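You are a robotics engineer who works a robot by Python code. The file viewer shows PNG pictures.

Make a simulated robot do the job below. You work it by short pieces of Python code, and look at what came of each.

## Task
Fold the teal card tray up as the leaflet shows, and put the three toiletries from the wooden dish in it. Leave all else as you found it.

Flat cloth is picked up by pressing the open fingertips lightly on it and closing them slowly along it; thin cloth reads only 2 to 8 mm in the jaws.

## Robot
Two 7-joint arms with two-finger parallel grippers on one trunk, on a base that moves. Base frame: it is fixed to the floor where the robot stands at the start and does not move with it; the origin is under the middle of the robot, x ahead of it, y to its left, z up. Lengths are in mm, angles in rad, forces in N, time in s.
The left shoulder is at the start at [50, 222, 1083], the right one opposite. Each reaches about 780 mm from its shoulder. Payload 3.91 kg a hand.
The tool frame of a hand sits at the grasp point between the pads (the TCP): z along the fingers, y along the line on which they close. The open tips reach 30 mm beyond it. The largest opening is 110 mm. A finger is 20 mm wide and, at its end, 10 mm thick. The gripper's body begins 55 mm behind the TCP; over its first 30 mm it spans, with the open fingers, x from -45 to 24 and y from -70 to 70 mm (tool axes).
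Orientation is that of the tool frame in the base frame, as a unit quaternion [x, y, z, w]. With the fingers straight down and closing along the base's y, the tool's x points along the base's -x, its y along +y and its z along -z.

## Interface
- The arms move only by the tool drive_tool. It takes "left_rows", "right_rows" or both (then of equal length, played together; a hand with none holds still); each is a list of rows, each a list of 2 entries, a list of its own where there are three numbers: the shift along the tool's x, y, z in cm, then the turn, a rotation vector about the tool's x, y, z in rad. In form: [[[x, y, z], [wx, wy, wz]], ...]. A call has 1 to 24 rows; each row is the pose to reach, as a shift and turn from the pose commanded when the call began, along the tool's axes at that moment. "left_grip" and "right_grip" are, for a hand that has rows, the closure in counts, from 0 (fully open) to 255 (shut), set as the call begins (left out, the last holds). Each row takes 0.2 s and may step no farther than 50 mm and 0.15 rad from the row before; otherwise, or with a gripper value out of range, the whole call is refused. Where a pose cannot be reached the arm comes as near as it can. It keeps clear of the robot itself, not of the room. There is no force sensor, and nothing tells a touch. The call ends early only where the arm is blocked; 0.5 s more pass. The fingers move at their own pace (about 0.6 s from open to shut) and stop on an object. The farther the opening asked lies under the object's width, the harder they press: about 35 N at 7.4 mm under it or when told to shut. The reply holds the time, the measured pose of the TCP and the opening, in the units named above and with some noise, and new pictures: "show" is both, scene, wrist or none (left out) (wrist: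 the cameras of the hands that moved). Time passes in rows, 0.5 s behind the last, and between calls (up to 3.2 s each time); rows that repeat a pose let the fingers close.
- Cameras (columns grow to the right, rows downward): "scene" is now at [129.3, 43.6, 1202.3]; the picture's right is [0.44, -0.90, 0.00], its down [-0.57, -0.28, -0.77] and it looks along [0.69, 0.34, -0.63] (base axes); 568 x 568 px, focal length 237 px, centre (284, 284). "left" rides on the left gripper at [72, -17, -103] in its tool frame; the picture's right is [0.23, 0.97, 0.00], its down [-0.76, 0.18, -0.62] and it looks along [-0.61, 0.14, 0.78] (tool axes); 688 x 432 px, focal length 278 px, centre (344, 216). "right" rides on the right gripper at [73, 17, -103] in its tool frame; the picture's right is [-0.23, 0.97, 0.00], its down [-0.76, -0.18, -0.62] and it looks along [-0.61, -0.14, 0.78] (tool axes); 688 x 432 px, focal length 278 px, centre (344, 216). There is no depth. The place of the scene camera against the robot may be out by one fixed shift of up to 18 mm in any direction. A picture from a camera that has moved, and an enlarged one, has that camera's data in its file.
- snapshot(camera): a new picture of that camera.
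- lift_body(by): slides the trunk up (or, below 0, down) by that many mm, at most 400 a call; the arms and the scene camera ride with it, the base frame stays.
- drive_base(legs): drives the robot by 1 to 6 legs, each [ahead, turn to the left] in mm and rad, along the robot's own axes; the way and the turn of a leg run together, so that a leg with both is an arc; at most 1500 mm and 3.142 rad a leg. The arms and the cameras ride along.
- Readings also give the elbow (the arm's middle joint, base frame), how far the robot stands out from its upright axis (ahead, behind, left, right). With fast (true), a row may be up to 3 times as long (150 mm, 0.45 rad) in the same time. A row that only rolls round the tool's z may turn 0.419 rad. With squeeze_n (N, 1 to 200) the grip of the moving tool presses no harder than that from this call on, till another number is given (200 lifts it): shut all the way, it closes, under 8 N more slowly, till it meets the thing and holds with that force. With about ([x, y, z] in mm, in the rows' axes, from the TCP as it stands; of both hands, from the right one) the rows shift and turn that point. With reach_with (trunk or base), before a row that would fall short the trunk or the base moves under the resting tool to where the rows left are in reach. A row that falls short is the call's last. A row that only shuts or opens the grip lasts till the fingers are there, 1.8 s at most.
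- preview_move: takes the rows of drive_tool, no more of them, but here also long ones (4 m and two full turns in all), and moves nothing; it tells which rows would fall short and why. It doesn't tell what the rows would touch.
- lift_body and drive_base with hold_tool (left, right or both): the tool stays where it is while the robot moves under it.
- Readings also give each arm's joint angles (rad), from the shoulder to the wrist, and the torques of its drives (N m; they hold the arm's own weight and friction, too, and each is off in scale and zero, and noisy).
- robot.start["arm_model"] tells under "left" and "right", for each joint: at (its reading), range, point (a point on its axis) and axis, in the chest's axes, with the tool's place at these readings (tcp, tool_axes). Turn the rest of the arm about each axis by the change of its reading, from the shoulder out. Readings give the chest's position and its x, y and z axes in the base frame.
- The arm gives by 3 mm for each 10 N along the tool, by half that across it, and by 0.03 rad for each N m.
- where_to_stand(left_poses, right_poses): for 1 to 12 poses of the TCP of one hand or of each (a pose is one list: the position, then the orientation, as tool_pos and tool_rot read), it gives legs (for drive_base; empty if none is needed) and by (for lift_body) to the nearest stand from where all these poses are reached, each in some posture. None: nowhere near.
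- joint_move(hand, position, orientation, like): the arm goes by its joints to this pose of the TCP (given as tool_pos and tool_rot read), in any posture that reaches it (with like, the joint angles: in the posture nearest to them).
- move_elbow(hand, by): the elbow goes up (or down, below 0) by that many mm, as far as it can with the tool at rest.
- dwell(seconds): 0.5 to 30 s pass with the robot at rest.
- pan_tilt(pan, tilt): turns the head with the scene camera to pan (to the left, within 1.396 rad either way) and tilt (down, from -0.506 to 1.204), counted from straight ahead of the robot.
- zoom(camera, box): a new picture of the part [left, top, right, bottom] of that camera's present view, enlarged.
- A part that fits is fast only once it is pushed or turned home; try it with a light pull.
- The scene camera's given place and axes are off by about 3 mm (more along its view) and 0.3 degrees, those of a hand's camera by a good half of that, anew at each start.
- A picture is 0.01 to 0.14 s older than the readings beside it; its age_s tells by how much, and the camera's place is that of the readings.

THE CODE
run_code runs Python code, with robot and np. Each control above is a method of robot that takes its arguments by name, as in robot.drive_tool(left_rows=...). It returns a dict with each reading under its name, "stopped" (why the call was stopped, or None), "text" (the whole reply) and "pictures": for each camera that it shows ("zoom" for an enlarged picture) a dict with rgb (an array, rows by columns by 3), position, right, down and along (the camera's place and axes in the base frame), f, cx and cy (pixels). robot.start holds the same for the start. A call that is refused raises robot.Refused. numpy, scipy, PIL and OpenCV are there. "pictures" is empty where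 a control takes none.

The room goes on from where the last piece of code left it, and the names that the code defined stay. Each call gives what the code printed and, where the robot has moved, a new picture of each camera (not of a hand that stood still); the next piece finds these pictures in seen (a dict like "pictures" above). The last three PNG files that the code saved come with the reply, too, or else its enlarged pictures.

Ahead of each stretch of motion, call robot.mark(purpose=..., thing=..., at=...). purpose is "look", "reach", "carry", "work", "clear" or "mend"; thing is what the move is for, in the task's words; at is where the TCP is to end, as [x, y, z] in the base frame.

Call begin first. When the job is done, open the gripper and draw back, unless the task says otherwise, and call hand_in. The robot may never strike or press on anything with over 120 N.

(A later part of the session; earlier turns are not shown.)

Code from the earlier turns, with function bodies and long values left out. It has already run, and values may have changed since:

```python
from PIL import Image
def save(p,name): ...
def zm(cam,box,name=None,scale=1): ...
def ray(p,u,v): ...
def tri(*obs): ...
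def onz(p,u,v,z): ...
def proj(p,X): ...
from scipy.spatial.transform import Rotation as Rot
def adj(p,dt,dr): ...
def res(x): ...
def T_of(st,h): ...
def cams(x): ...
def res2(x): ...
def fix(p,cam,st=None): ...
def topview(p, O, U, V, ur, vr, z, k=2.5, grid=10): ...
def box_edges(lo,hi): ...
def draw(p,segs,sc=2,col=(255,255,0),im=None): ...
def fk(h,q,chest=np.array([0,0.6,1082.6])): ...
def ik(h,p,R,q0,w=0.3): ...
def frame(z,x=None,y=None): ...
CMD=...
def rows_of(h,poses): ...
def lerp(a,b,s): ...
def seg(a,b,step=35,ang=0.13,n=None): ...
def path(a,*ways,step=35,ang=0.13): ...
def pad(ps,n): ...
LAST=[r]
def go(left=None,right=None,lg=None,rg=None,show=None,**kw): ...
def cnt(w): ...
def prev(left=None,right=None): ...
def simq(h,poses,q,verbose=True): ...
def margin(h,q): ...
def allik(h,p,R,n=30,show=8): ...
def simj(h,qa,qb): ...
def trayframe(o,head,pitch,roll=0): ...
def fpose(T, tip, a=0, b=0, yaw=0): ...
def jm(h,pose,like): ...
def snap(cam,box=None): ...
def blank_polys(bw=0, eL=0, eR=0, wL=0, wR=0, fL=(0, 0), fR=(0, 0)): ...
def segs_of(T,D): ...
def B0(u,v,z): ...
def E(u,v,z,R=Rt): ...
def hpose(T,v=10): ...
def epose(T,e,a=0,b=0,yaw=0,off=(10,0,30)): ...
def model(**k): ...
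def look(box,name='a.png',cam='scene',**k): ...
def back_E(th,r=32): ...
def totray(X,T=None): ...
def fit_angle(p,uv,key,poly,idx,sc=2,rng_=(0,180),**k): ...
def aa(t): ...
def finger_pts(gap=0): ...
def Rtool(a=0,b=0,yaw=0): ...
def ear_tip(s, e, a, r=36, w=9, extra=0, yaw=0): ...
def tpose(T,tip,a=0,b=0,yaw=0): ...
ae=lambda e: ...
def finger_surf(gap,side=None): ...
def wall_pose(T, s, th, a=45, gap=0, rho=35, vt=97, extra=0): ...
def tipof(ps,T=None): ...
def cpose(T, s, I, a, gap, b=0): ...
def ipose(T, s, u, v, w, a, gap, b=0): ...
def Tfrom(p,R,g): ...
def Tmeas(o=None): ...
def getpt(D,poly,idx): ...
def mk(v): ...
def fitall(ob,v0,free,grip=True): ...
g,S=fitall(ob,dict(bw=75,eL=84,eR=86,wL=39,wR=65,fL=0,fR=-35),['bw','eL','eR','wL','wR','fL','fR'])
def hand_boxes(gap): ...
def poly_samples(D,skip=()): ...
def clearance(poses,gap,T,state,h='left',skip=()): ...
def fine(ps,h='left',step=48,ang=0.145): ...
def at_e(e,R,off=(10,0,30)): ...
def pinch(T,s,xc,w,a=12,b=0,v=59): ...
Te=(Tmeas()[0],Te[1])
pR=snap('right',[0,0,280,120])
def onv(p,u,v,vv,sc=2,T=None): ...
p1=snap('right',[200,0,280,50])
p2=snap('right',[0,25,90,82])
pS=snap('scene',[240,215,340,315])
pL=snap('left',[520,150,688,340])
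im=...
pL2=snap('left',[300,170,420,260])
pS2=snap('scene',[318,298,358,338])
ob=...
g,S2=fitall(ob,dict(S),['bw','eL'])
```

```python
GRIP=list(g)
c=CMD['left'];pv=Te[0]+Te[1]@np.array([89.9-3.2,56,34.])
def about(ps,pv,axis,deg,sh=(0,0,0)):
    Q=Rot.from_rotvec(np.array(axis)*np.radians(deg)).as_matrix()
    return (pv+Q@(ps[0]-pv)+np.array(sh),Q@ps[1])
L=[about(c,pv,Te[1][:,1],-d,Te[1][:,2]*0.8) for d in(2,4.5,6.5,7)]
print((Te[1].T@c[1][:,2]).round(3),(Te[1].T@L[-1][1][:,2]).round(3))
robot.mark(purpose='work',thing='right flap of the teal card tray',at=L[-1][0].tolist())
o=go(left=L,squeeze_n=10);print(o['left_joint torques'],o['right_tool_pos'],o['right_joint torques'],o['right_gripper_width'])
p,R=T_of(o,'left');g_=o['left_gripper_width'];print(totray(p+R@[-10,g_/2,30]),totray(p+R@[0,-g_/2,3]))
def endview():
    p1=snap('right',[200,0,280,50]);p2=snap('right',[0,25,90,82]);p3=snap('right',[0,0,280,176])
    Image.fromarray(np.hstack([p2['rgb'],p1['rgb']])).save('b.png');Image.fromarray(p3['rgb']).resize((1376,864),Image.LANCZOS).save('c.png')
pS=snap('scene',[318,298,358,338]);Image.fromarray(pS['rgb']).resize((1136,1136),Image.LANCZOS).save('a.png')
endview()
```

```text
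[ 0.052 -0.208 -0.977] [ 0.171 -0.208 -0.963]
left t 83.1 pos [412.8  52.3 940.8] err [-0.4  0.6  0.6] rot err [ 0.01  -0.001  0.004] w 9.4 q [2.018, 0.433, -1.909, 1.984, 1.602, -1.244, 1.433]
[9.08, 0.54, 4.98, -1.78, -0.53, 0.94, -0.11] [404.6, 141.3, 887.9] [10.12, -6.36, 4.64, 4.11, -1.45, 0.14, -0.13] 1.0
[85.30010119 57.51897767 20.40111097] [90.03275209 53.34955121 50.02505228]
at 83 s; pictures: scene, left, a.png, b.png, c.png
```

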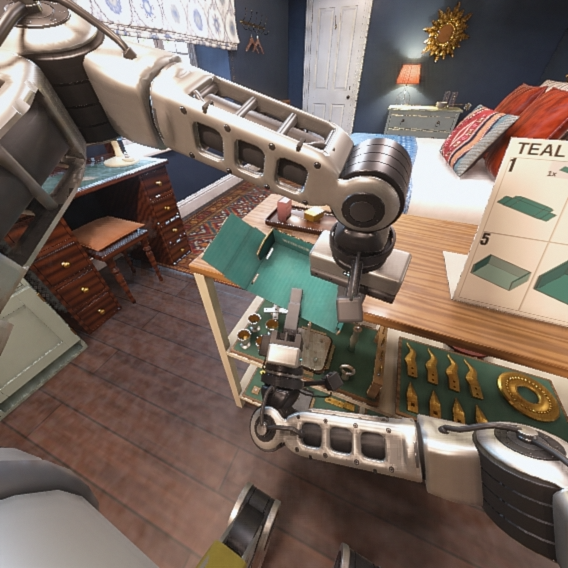

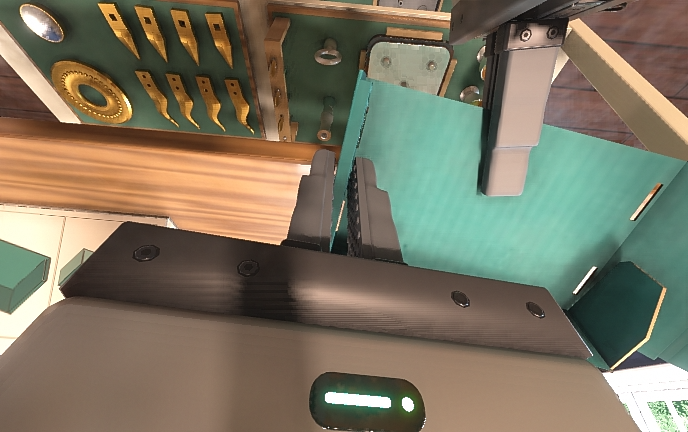

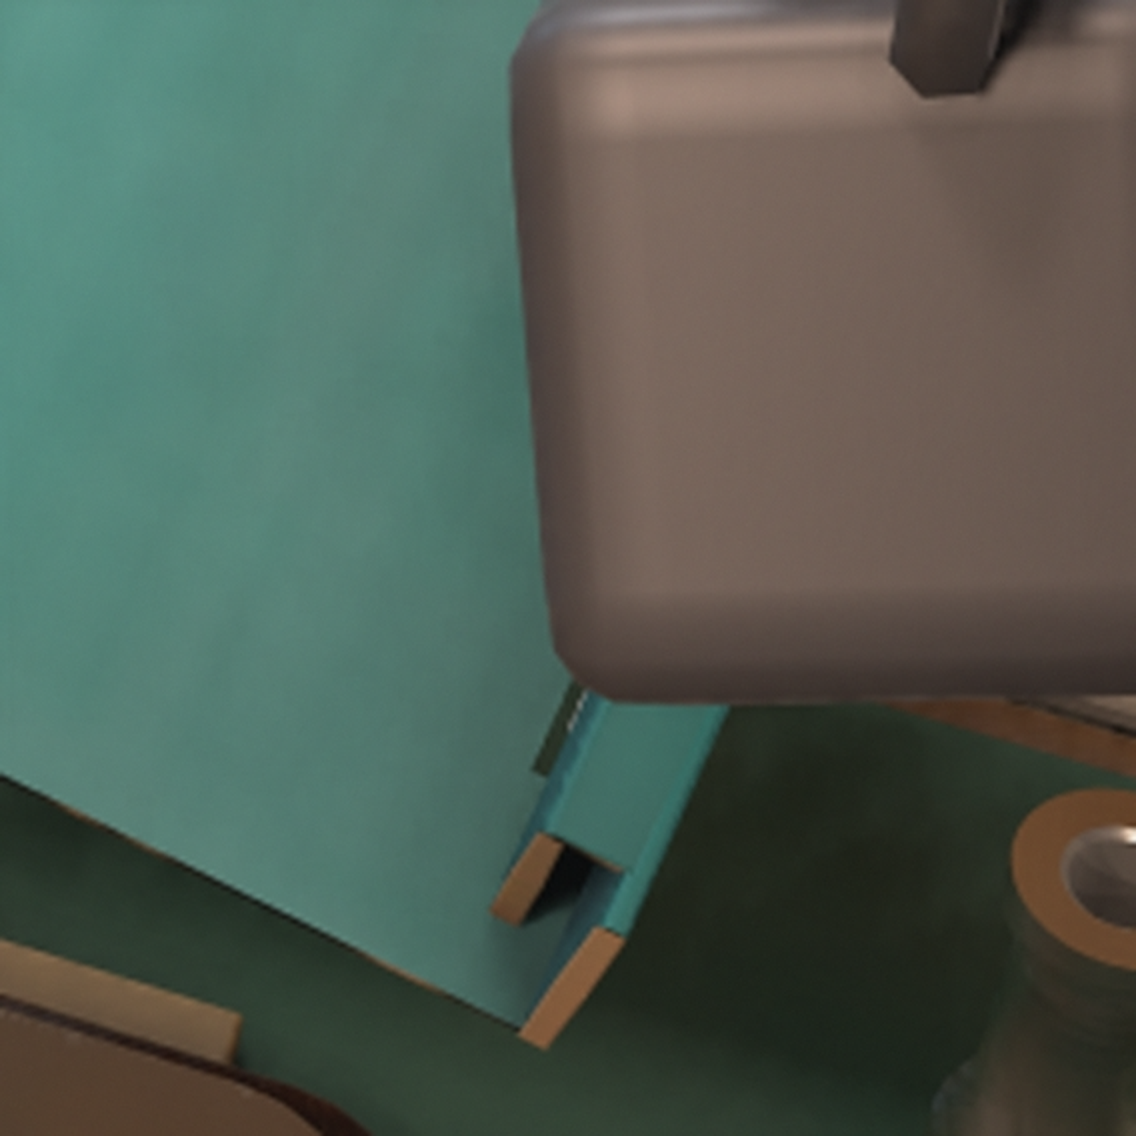

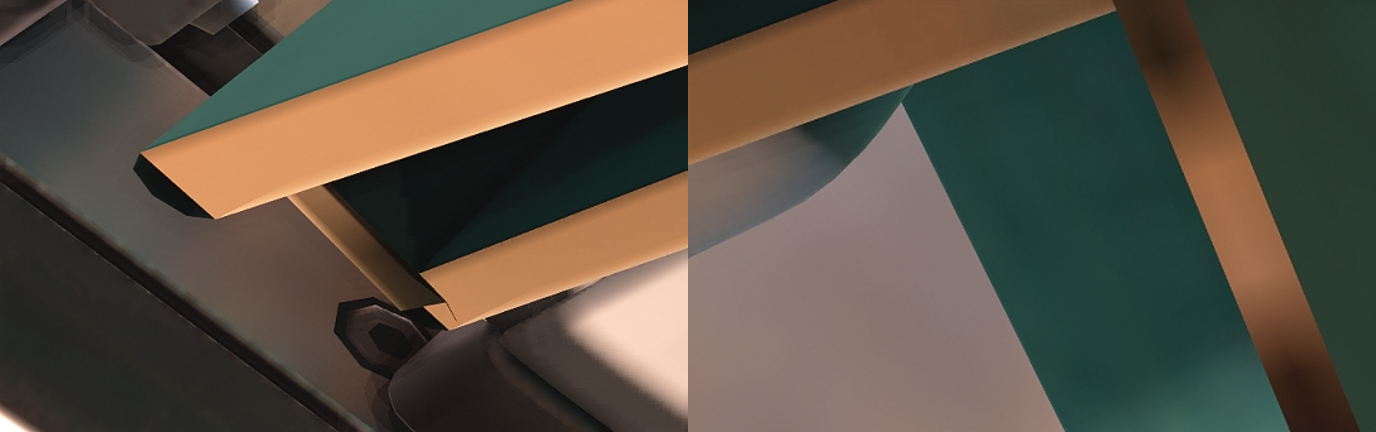

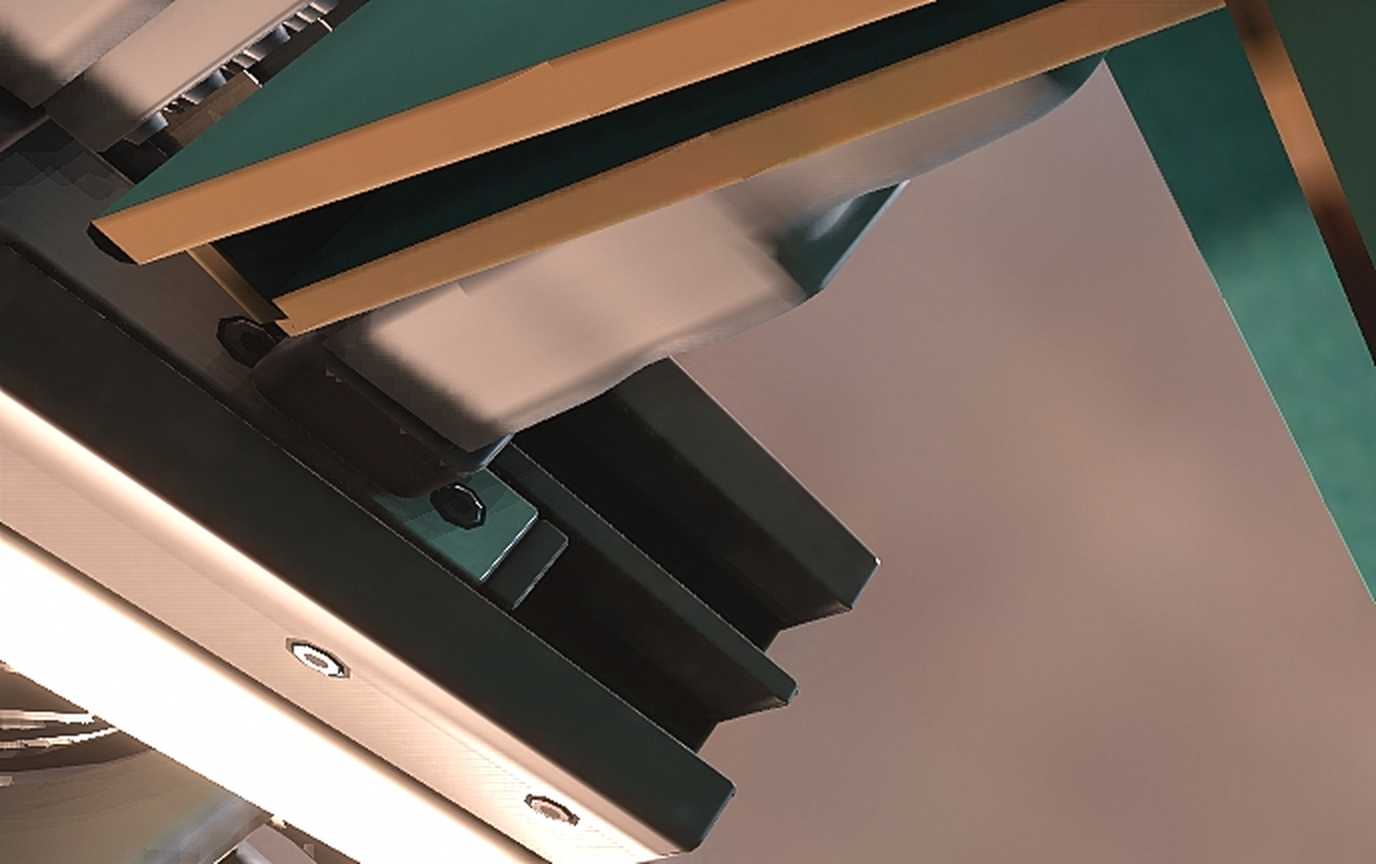

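```python
c=CMD['left']
L=[c,(c[0]+Te[1][:,2]*4,c[1]),(c[0]+Te[1][:,2]*10,c[1])]
robot.mark(purpose='clear',thing='right flap of the teal card tray',at=L[-1][0].tolist())
o=go(left=L,lg=cnt(26),squeeze_n=200);print(o['left_joint torques'],o['right_tool_pos'],o['right_joint torques'],o['right_gripper_width'])
pL=snap('left',[270,40,480,260]);Image.fromarray(pL['rgb']).resize((1376,864),Image.LANCZOS).save('a.png')
endview()
```

```text
left t 84.5 pos [408.1  50.3 947.6] err [-0.3 -0.1 -1.3] rot err [-0.    -0.005  0.002] w 25.6 q [2.044, 0.435, -1.909, 2.0, 1.623, -1.236, 1.443]
[10.33, 1.2, 4.47, -1.75, -0.28, 0.04, 0.03] [404.9, 141.7, 889.4] [9.28, -4.04, 4.53, 2.64, -0.67, -0.24, -0.12] 1.0
at 85 s; pictures: scene, left, a.png, b.png, c.png
```

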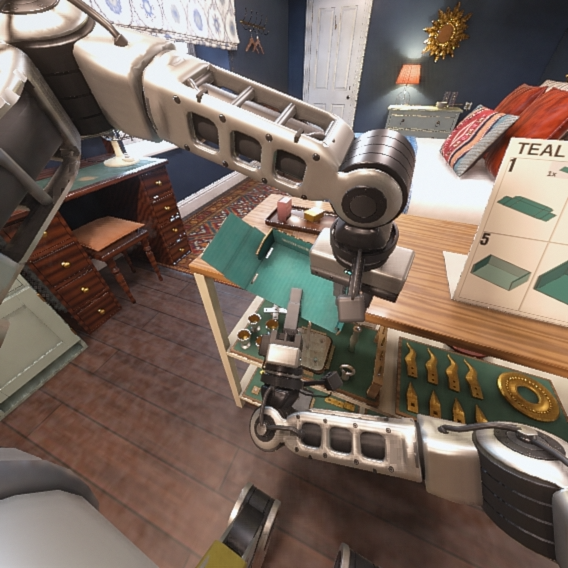

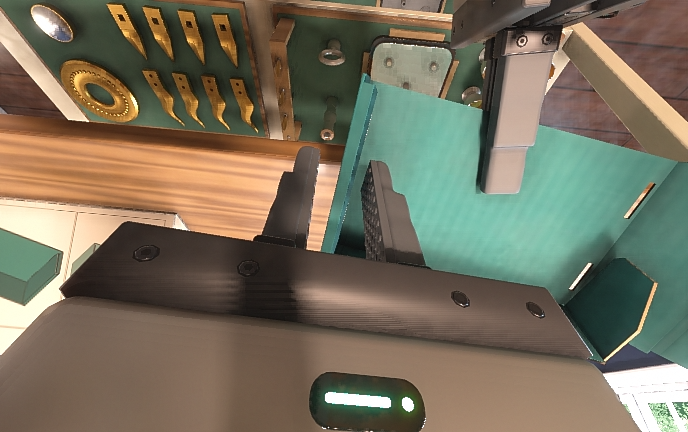

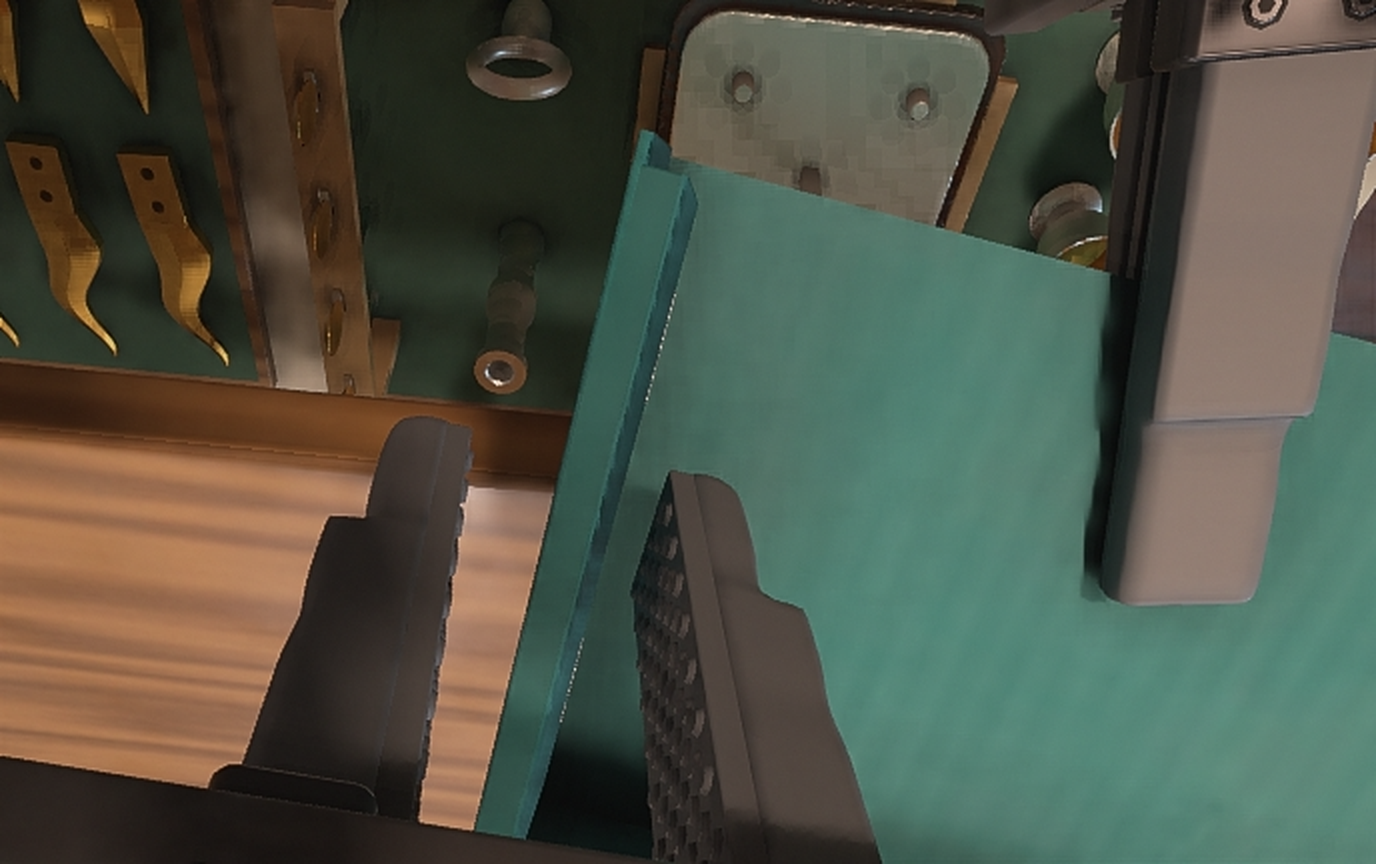

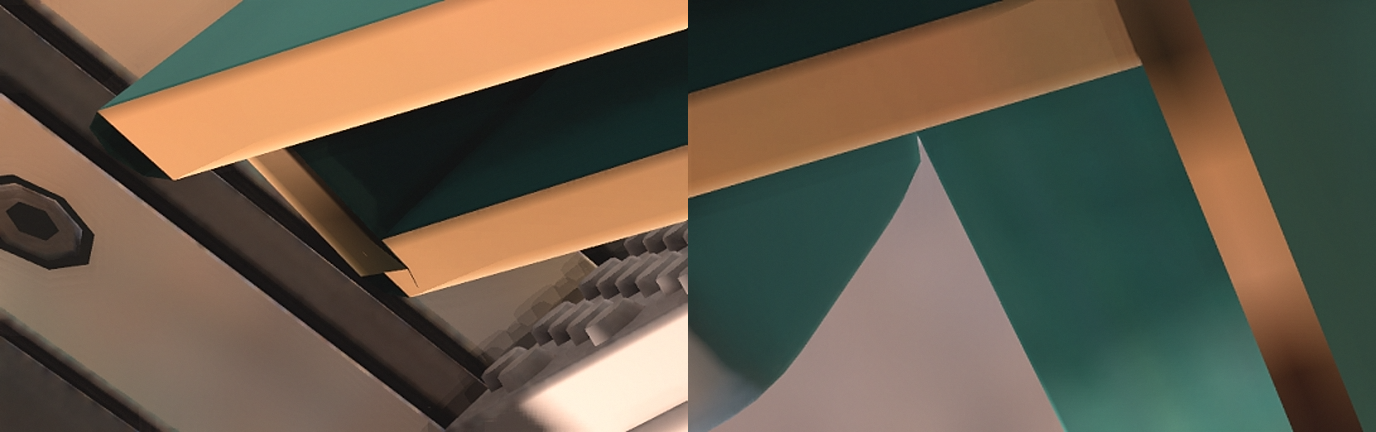

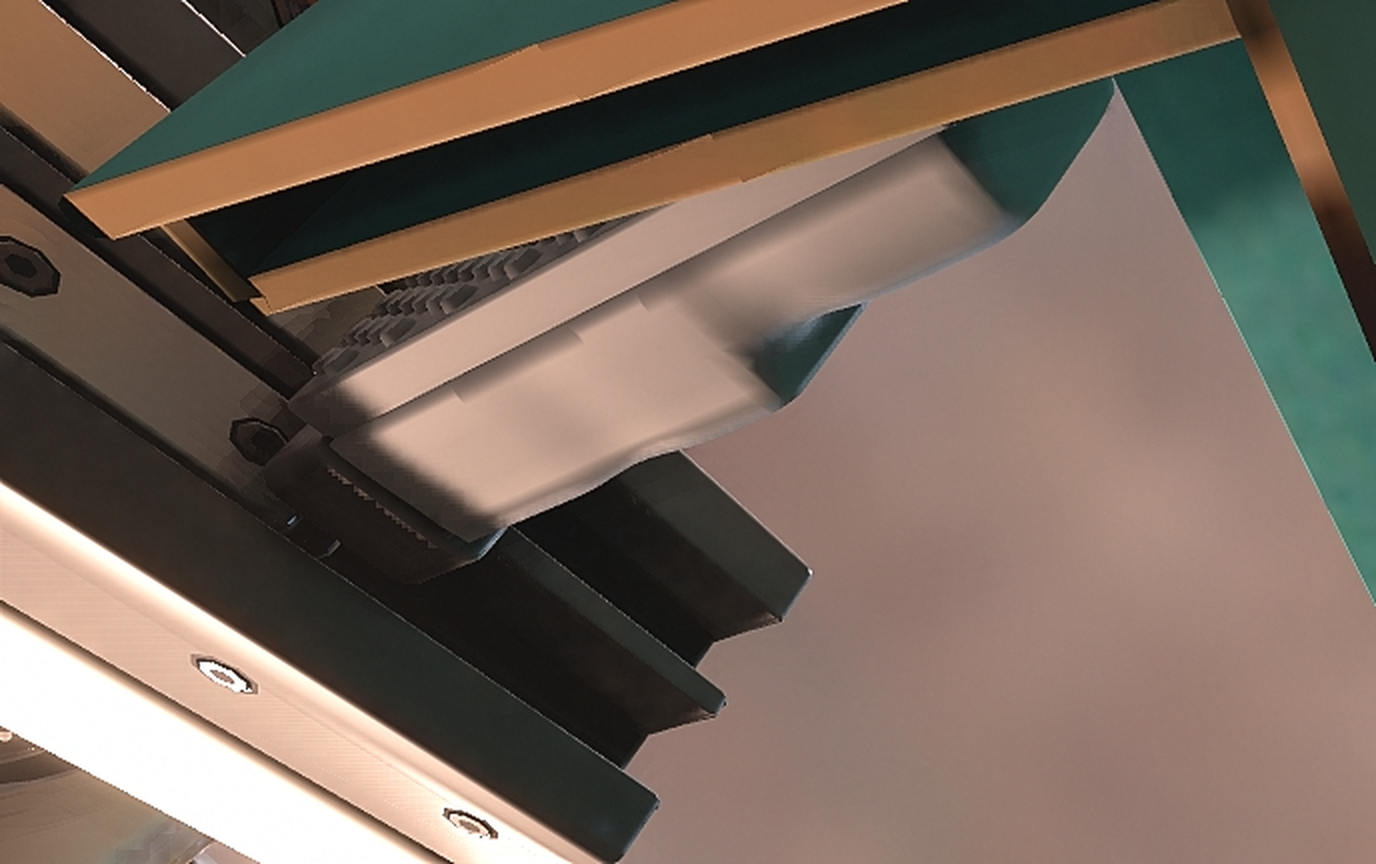

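```python
Te=Tmeas();S.update(bw=87,eL=85,wR=89,fR=178,eR=90)
pS=look([185,195,345,355],**mk(S))
print(fit_angle(pS,(0,0),'wL','flapL',2))
print({k:model(**mk(S))['flapL'][i].round(1) for k,i in(('near',1),('far',2))})
G=46.3
L=[epose(Te,e,12,b_,0,off=(-10,0,30)) for e,b_ in(((88,59,46),8),((84,59,62),5),((55,59,72),2),((10,59,76),0),((-38,59,78),0),((-86,59,79),0),((-134,59,79),0),((-178,59,76),0),((-204,59,66),0))]+[ipose(Te,-1,188,59,52,12,G),ipose(Te,-1,184,59,43,12,G)]
L=fine(L);clearance(L,G,Te,S)
L2=[ipose(Te,-1,u,59,w,12,G) for u,w in((175,43),(163,54),(147,65),(133,70),(120,72),(106,73),(93,73),(83,69),(77,63.5))]
o=prev(left=L+L2)
q=np.array(LAST[0]['left_joint angles'])
for ps in L+L2:
    q,e=ik('left',*ps,q,w=0.1);print(q.round(2),round(e,1),ps[0].round(0))
```

```text
(np.float64(31.0), np.float64(345.9))
{'near': array([-167.6,    4.8,   56.8]), 'far': array([-167.6,  106. ,   56.8])}
[(17.1, 'flapR'), (20.2, 'spineR'), (21.3, 'spineR'), (28.1, 'flapR'), (56.4, 'spineR'), (46.6, 'earL'), (42.9, 'earL'), (43.1, 'earL'), (22.2, 'flapL'), (21.4, 'flapL'), (9.6, 'flapL'), (6.7, 'flapL'), (5.9, 'flapL')]
every row is in reach
[ 1.98  0.45 -1.78  2.    1.61 -1.38  1.48] 0.0 [402.  51. 965.]
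[ 2.05  0.41 -1.79  2.    1.67 -1.42  1.5 ] 0.0 [394.  51. 979.]
[ 2.12  0.46 -1.82  2.04  1.71 -1.45  1.47] 0.0 [390.  77. 992.]
[ 2.17  0.59 -1.85  2.1   1.72 -1.49  1.4 ] 0.0 [ 389.  120. 1002.]
[ 2.18  0.67 -1.86  2.13  1.71 -1.51  1.35] 0.0 [ 389.  144. 1006.]
[ 2.19  0.76 -1.86  2.15  1.71 -1.53  1.29] 0.0 [ 388.  167. 1011.]
[ 2.21  0.84 -1.86  2.16  1.7  -1.55  1.22] 0.0 [ 389.  191. 1015.]
[ 2.22  0.93 -1.87  2.17  1.69 -1.57  1.15] 0.0 [ 389.  215. 1019.]
[ 2.24  1.08 -1.87  2.17  1.66 -1.62  1.  ] 0.0 [ 389.  262. 1026.]
[ 2.24  1.21 -1.86  2.13  1.63 -1.66  0.84] 0.0 [ 391.  306. 1029.]
[ 2.2   1.28 -1.84  2.1   1.59 -1.67  0.75] 0.0 [ 397.  333. 1024.]
[ 2.14  1.29 -1.82  2.08  1.55 -1.65  0.72] 0.0 [ 403.  342. 1013.]
[ 2.11  1.28 -1.81  2.08  1.53 -1.63  0.73] 0.0 [ 408.  339. 1005.]
[ 2.11  1.26 -1.81  2.09  1.53 -1.62  0.76] 0.0 [ 408.  330. 1004.]
[ 2.15  1.23 -1.83  2.11  1.57 -1.63  0.81] 0.0 [ 402.  317. 1011.]
[ 2.19  1.19 -1.85  2.13  1.6  -1.64  0.87] 0.0 [ 397.  300. 1019.]
[ 2.21  1.15 -1.86  2.15  1.62 -1.63  0.92] 0.0 [ 394.  285. 1021.]
[ 2.22  1.11 -1.86  2.16  1.64 -1.62  0.96] 0.0 [ 393.  272. 1021.]
[ 2.22  1.07 -1.87  2.16  1.65 -1.61  1.01] 0.0 [ 392.  258. 1020.]
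[ 2.21  1.03 -1.87  2.17  1.66 -1.59  1.05] 0.0 [ 392.  245. 1018.]
[ 2.19  1.   -1.87  2.17  1.65 -1.58  1.09] 0.0 [ 394.  236. 1013.]
[ 2.17  0.98 -1.87  2.17  1.63 -1.57  1.1 ] 0.0 [ 396.  231. 1007.]
at 85 s; pictures: scene, a.png
```

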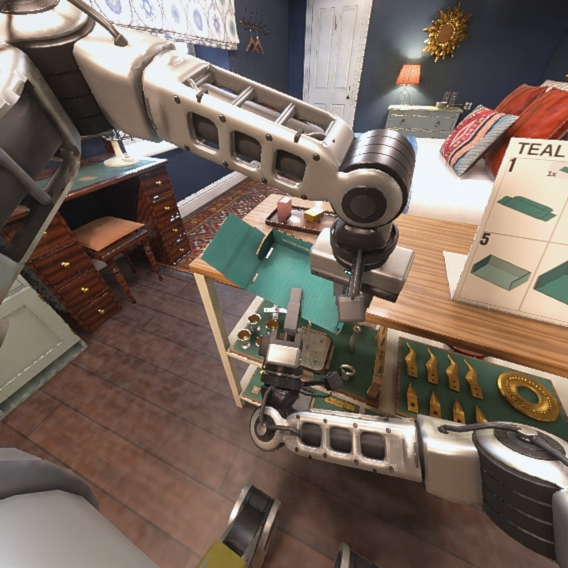

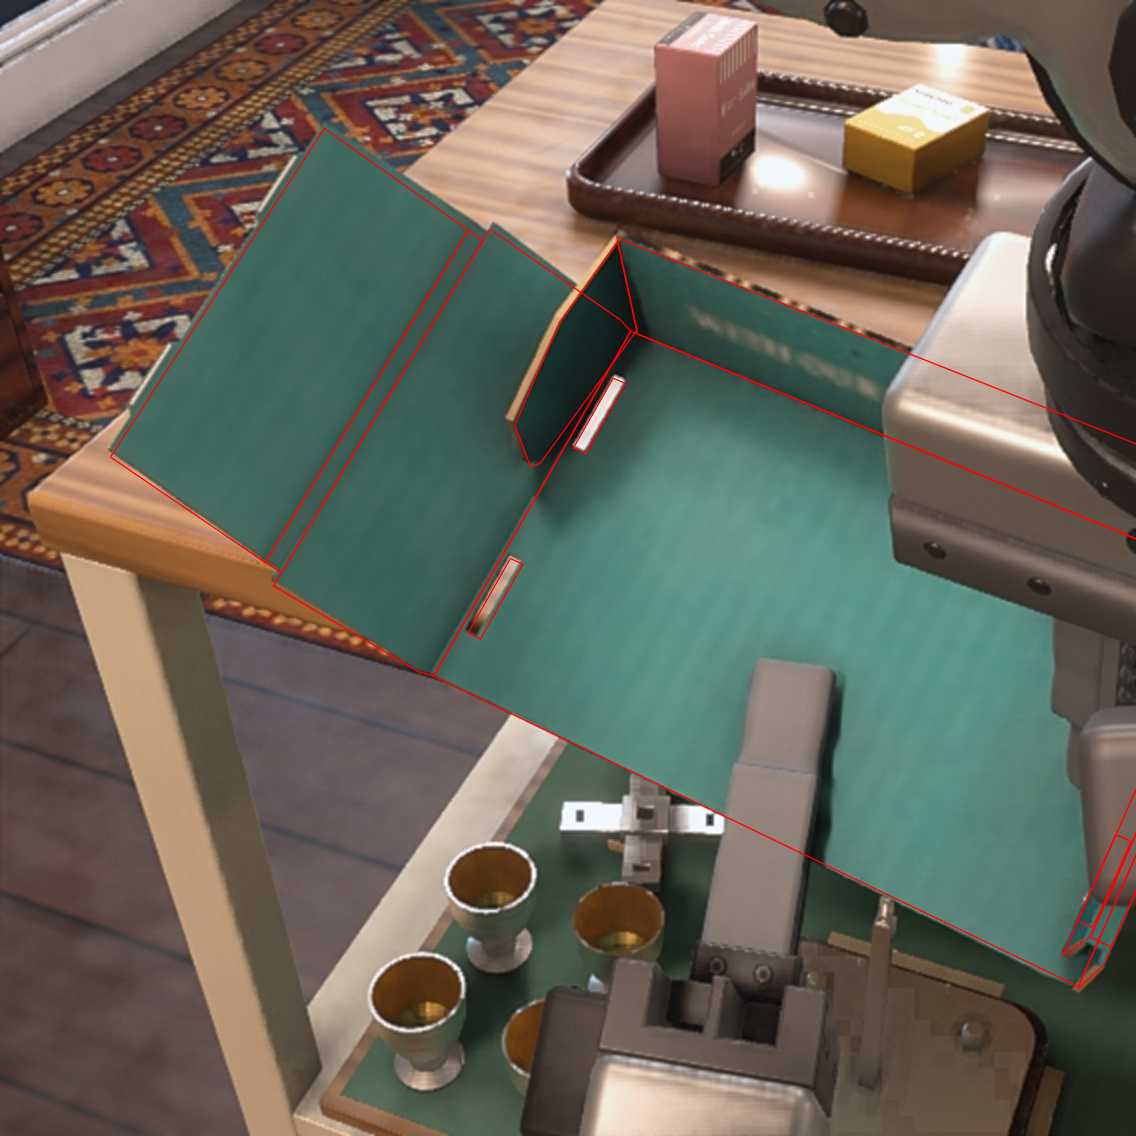

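```python
L=[epose(Te,e,12,b_,0,off=(-10,0,30)) for e,b_ in(((88,59,46),8),((84,59,62),5),((58,59,72),2),((17,59,76),0),((-28,59,78),0),((-73,59,79),0),((-118,59,79),0),((-162,59,78),0),((-196,59,72),0))]+[ipose(Te,-1,189,59,56,12,G),ipose(Te,-1,186,59,42,12,G)]
L=fine(L);clearance(L,G,Te,S)
robot.mark(purpose='reach',thing='left flap of the teal card tray',at=L[-1][0].tolist())
o=go(left=L,lg=cnt(46))
pS=look([170,185,390,405],**mk(S));pL=look(None,'b.png','left',**mk(S))
p3=snap('scene',[325,255,385,335]);Image.fromarray(p3['rgb']).resize((1136,1136),Image.LANCZOS).save('c.png')
```

```text
[(17.1, 'flapR'), (20.2, 'spineR'), (21.6, 'wallR'), (27.1, 'spineR'), (51.5, 'earL'), (43.2, 'earL'), (27.3, 'flapL'), (21.7, 'flapL'), (15.2, 'flapL'), (7.6, 'flapL'), (7.9, 'flapL')]
left t 87.2 pos [ 408.5  340.3 1005. ] err [ 0.2 -0.8  0.6] rot err [ 0.001 -0.001  0.004] w 46.5 q [2.3, 1.269, -2.033, 2.075, 1.559, -1.564, 0.724]
at 87 s; pictures: scene, left, a.png, b.png, c.png
```

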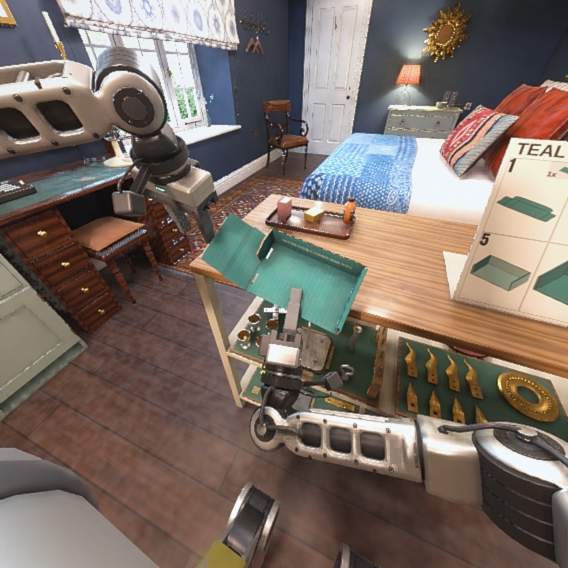

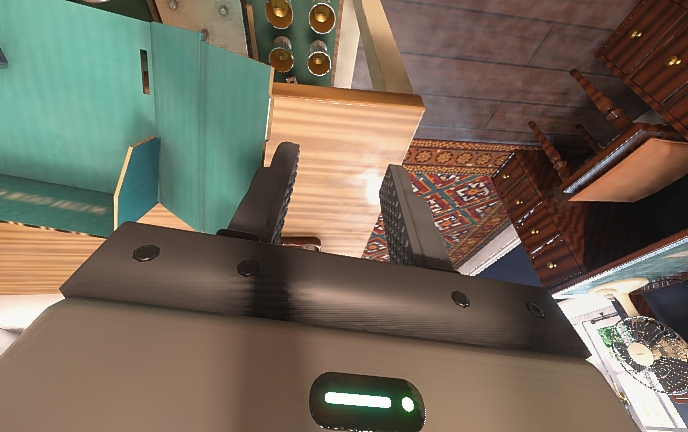

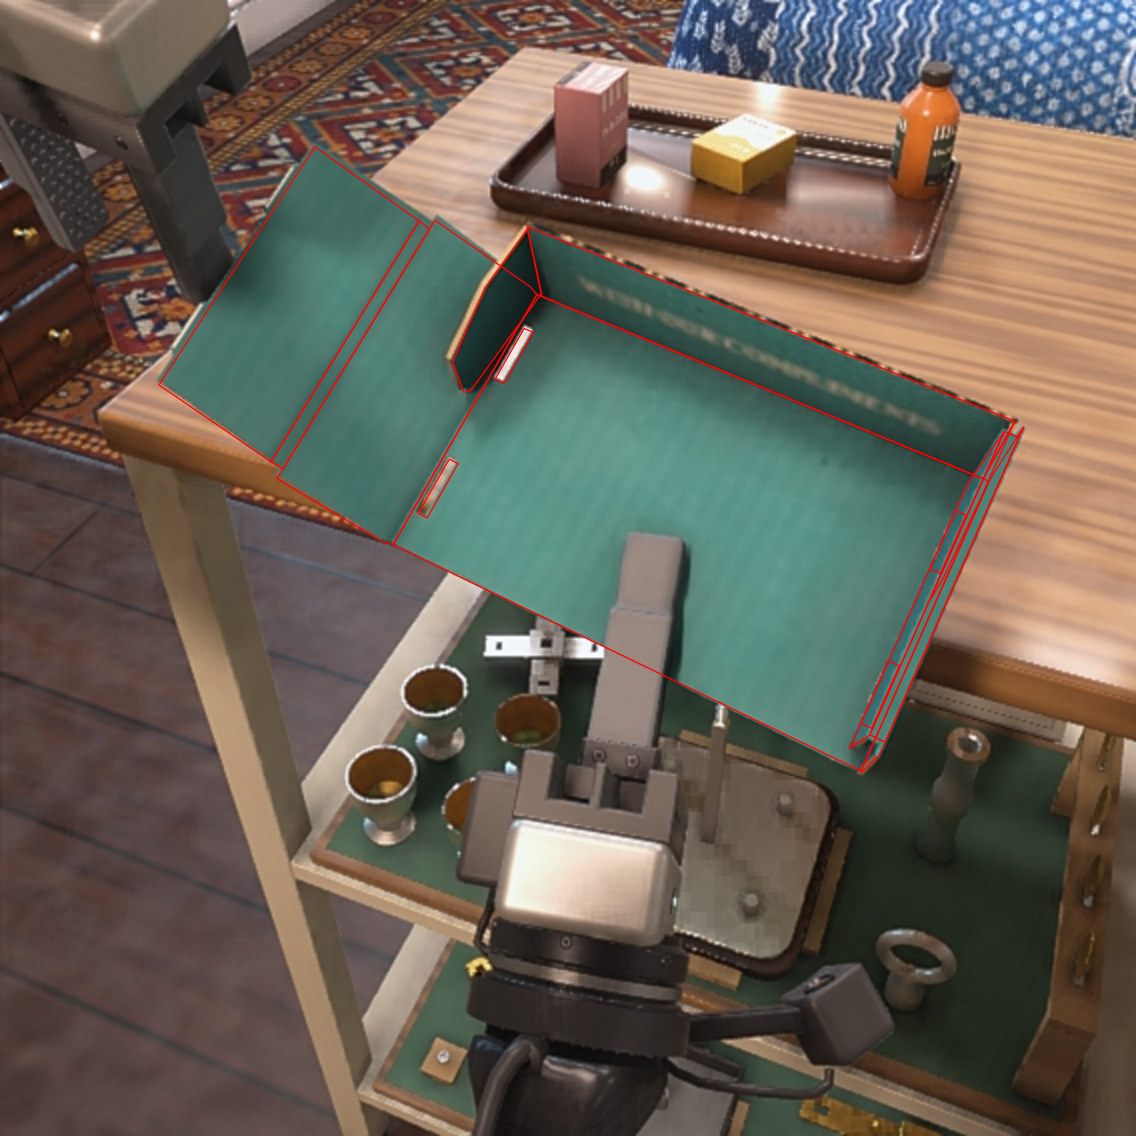

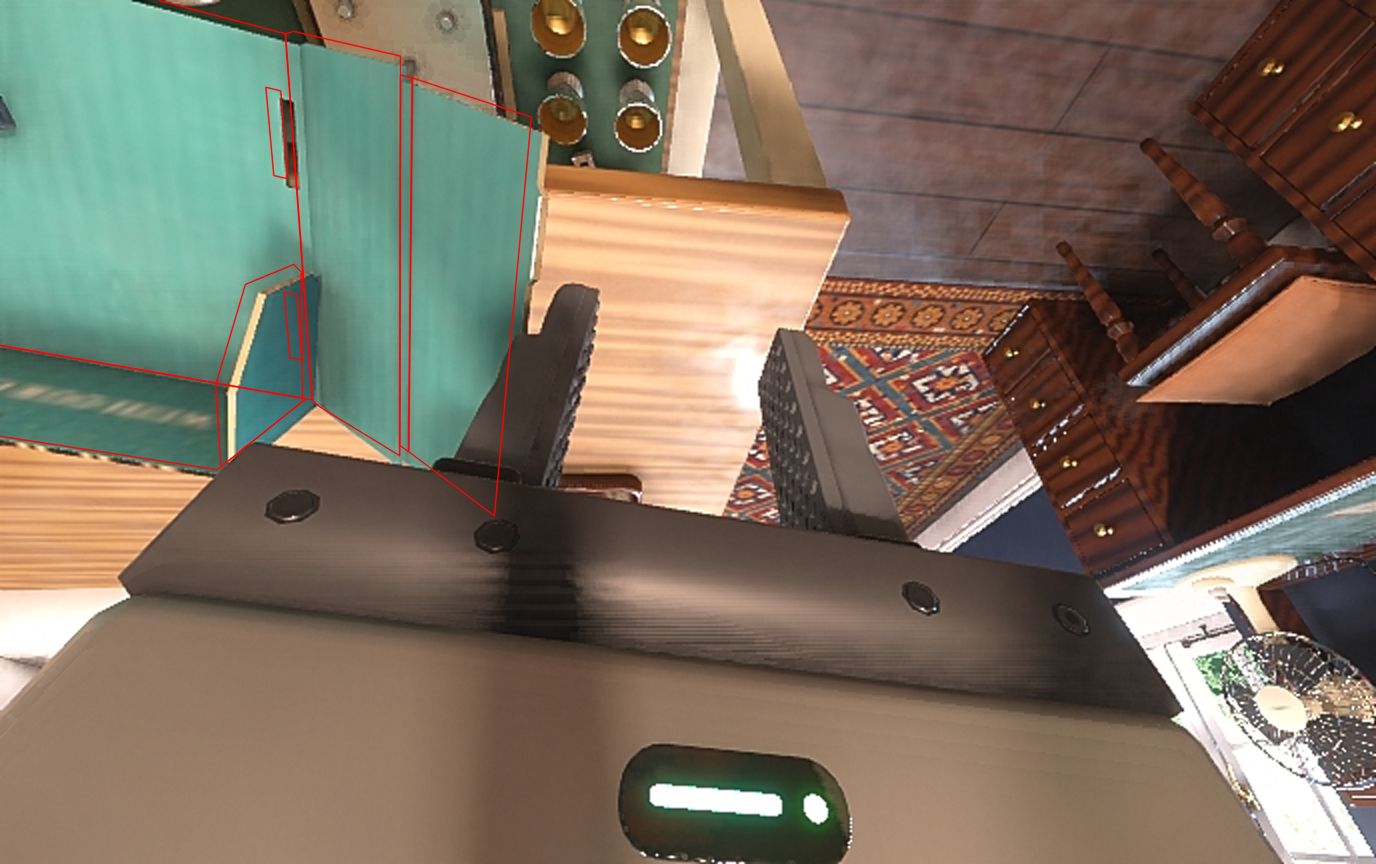

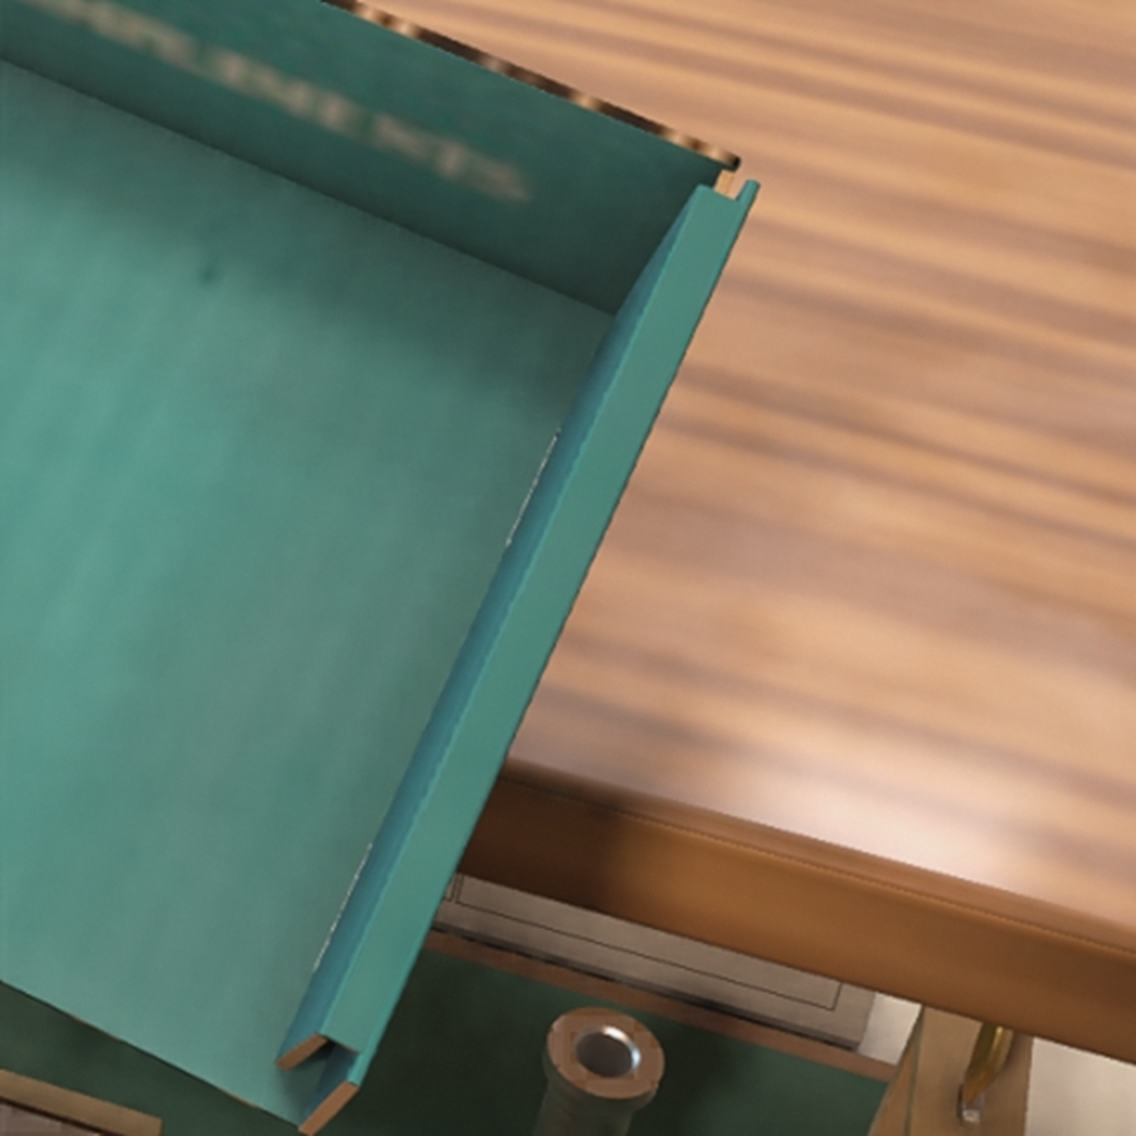

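```python
L=[ipose(Te,-1,u,59,w,12,G) for u,w in((176,42),(164,53),(148,65),(133,70),(120,72),(106,73),(93,73),(83,69),(77,63.5))]
robot.mark(purpose='work',thing='left flap of the teal card tray',at=L[-1][0].tolist())
o=go(left=L);print(o['left_joint torques'],o['right_tool_pos'],o['right_joint torques'],o['right_gripper_width'])
S.update(wL=88,fL=58,eL=88)
pS=look([205,205,335,335],**mk(S));pL=look([100,0,500,260],'b.png','left',**mk(S))
```

```text
left t 89.4 pos [ 396.5  230.9 1006.9] err [ 0.2  0.3 -0.3] rot err [ 0.003 -0.003  0.006] w 46.3 q [2.255, 0.96, -1.965, 2.168, 1.656, -1.518, 1.105]
[7.09, -2.96, 4.42, -1.91, -0.11, 0.56, -0.07] [403.9, 141.4, 888.5] [9.49, -5.62, 4.3, 2.83, -0.96, 0.29, -0.26] 1.0
at 90 s; pictures: scene, left, a.png, b.png
```

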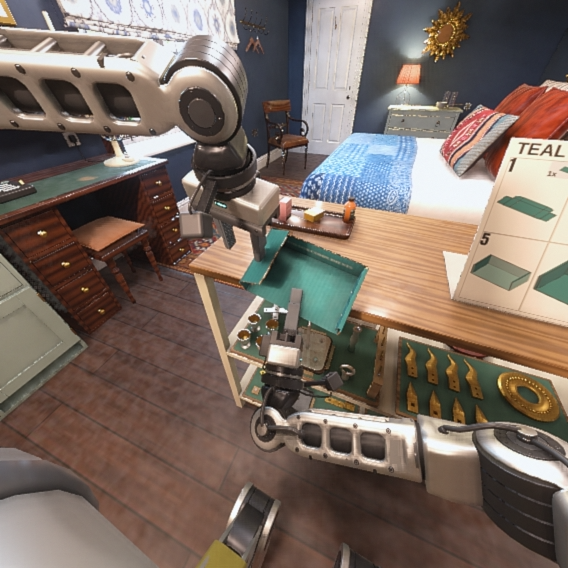

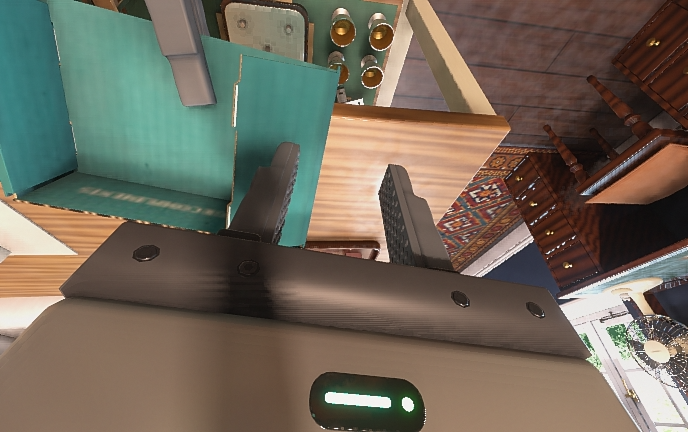

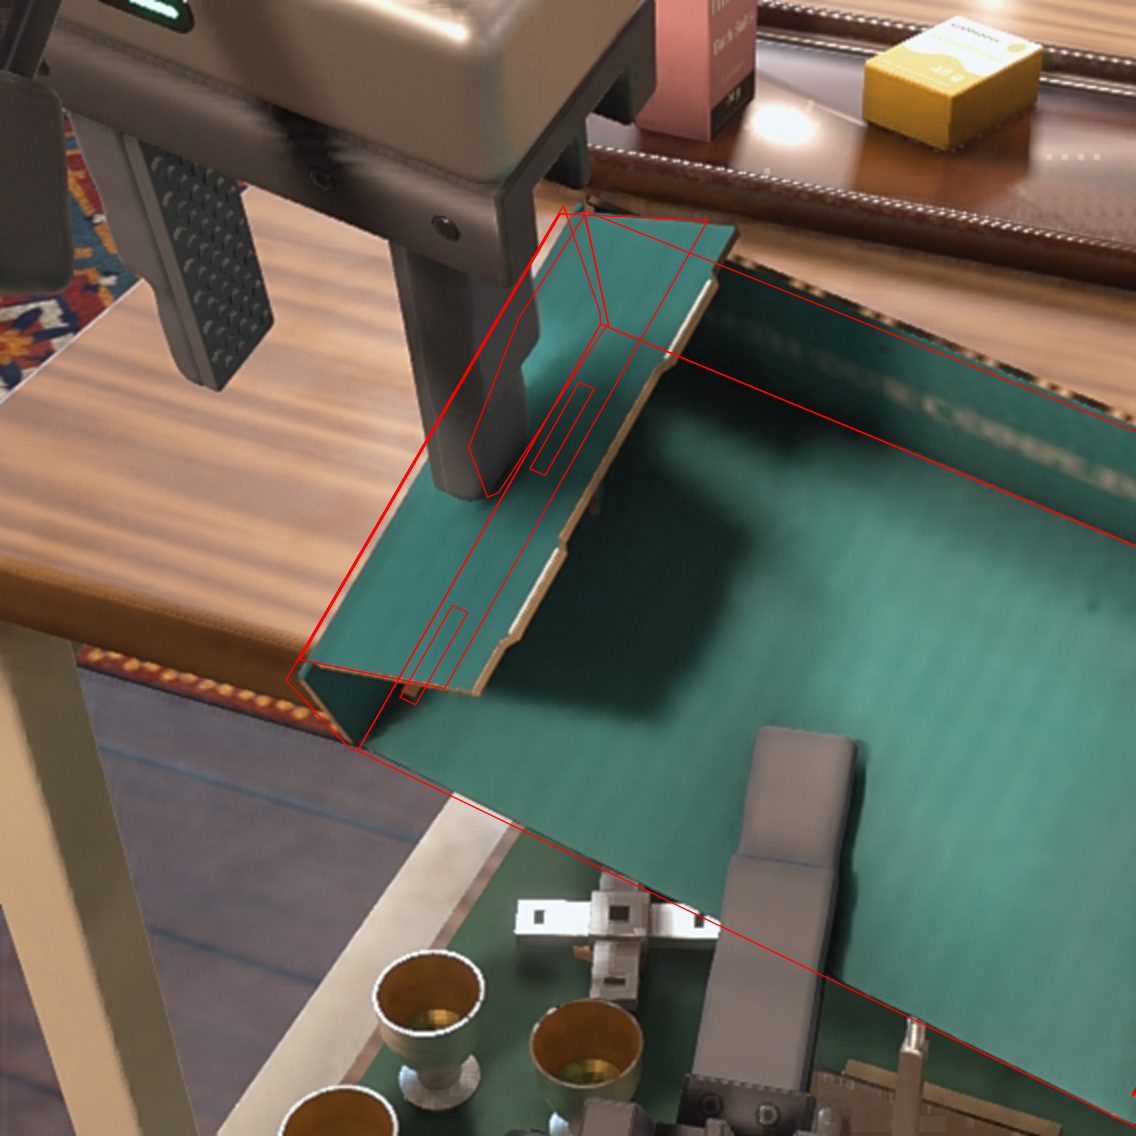

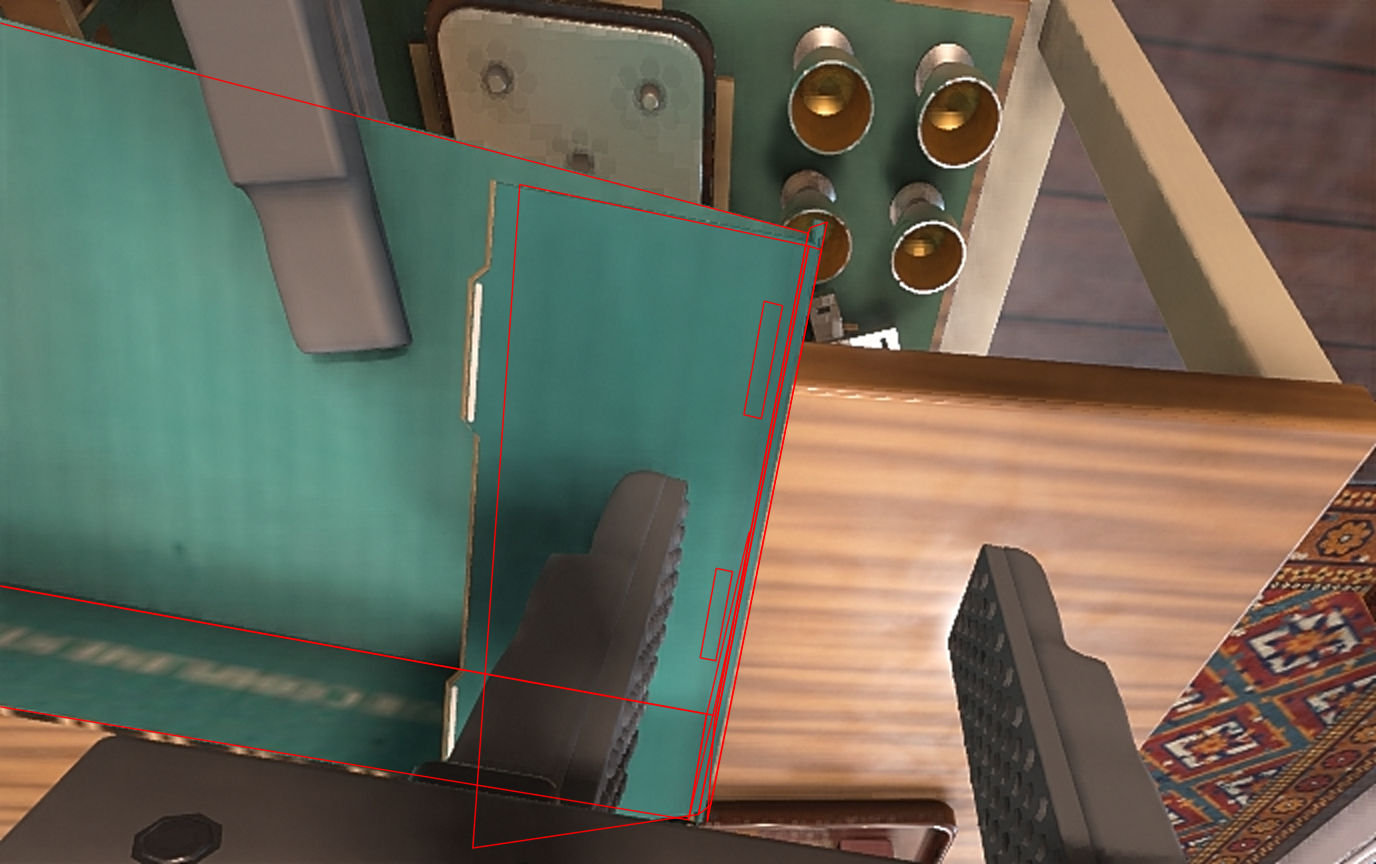

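```python
ob=[(pS,2,'wallL',2,(301,673)),(pS,2,'flapL',1,(476,693)),(pS,2,'flapL',2,(736,230)),(pL,2,'flapL',1,(493,182)),(pL,2,'wallL',2,(818,224)),(pS,2,'earL',2,(597,510)),(pS,2,'back',3,(590,205))]
g,S2=fitall(ob,dict(S),['wL','fL','eL','bw'],grip=False)
p,R=T_of(LAST[0],'left');print(totray(p+R@[-10,-23.15,30]))
p3=snap('scene',[250,235,295,280]);Image.fromarray(np.clip(p3['rgb']*2.0,0,255).astype('u1')).resize((1136,1136),Image.LANCZOS).save('a.png')
```

```text
grip [-8.769 -2.242 -0.296] {'bw': np.float64(83.9), 'eL': np.float64(116.2), 'eR': 90, 'wL': np.float64(90.0), 'wR': 89, 'fL': np.float64(61.0), 'fR': 178} res [1.9 1.9 1.6 1.3 1.6 0.6 0.5]
[-78.21041578  60.72237786  62.59271702]
at 90 s; pictures: a.png
```

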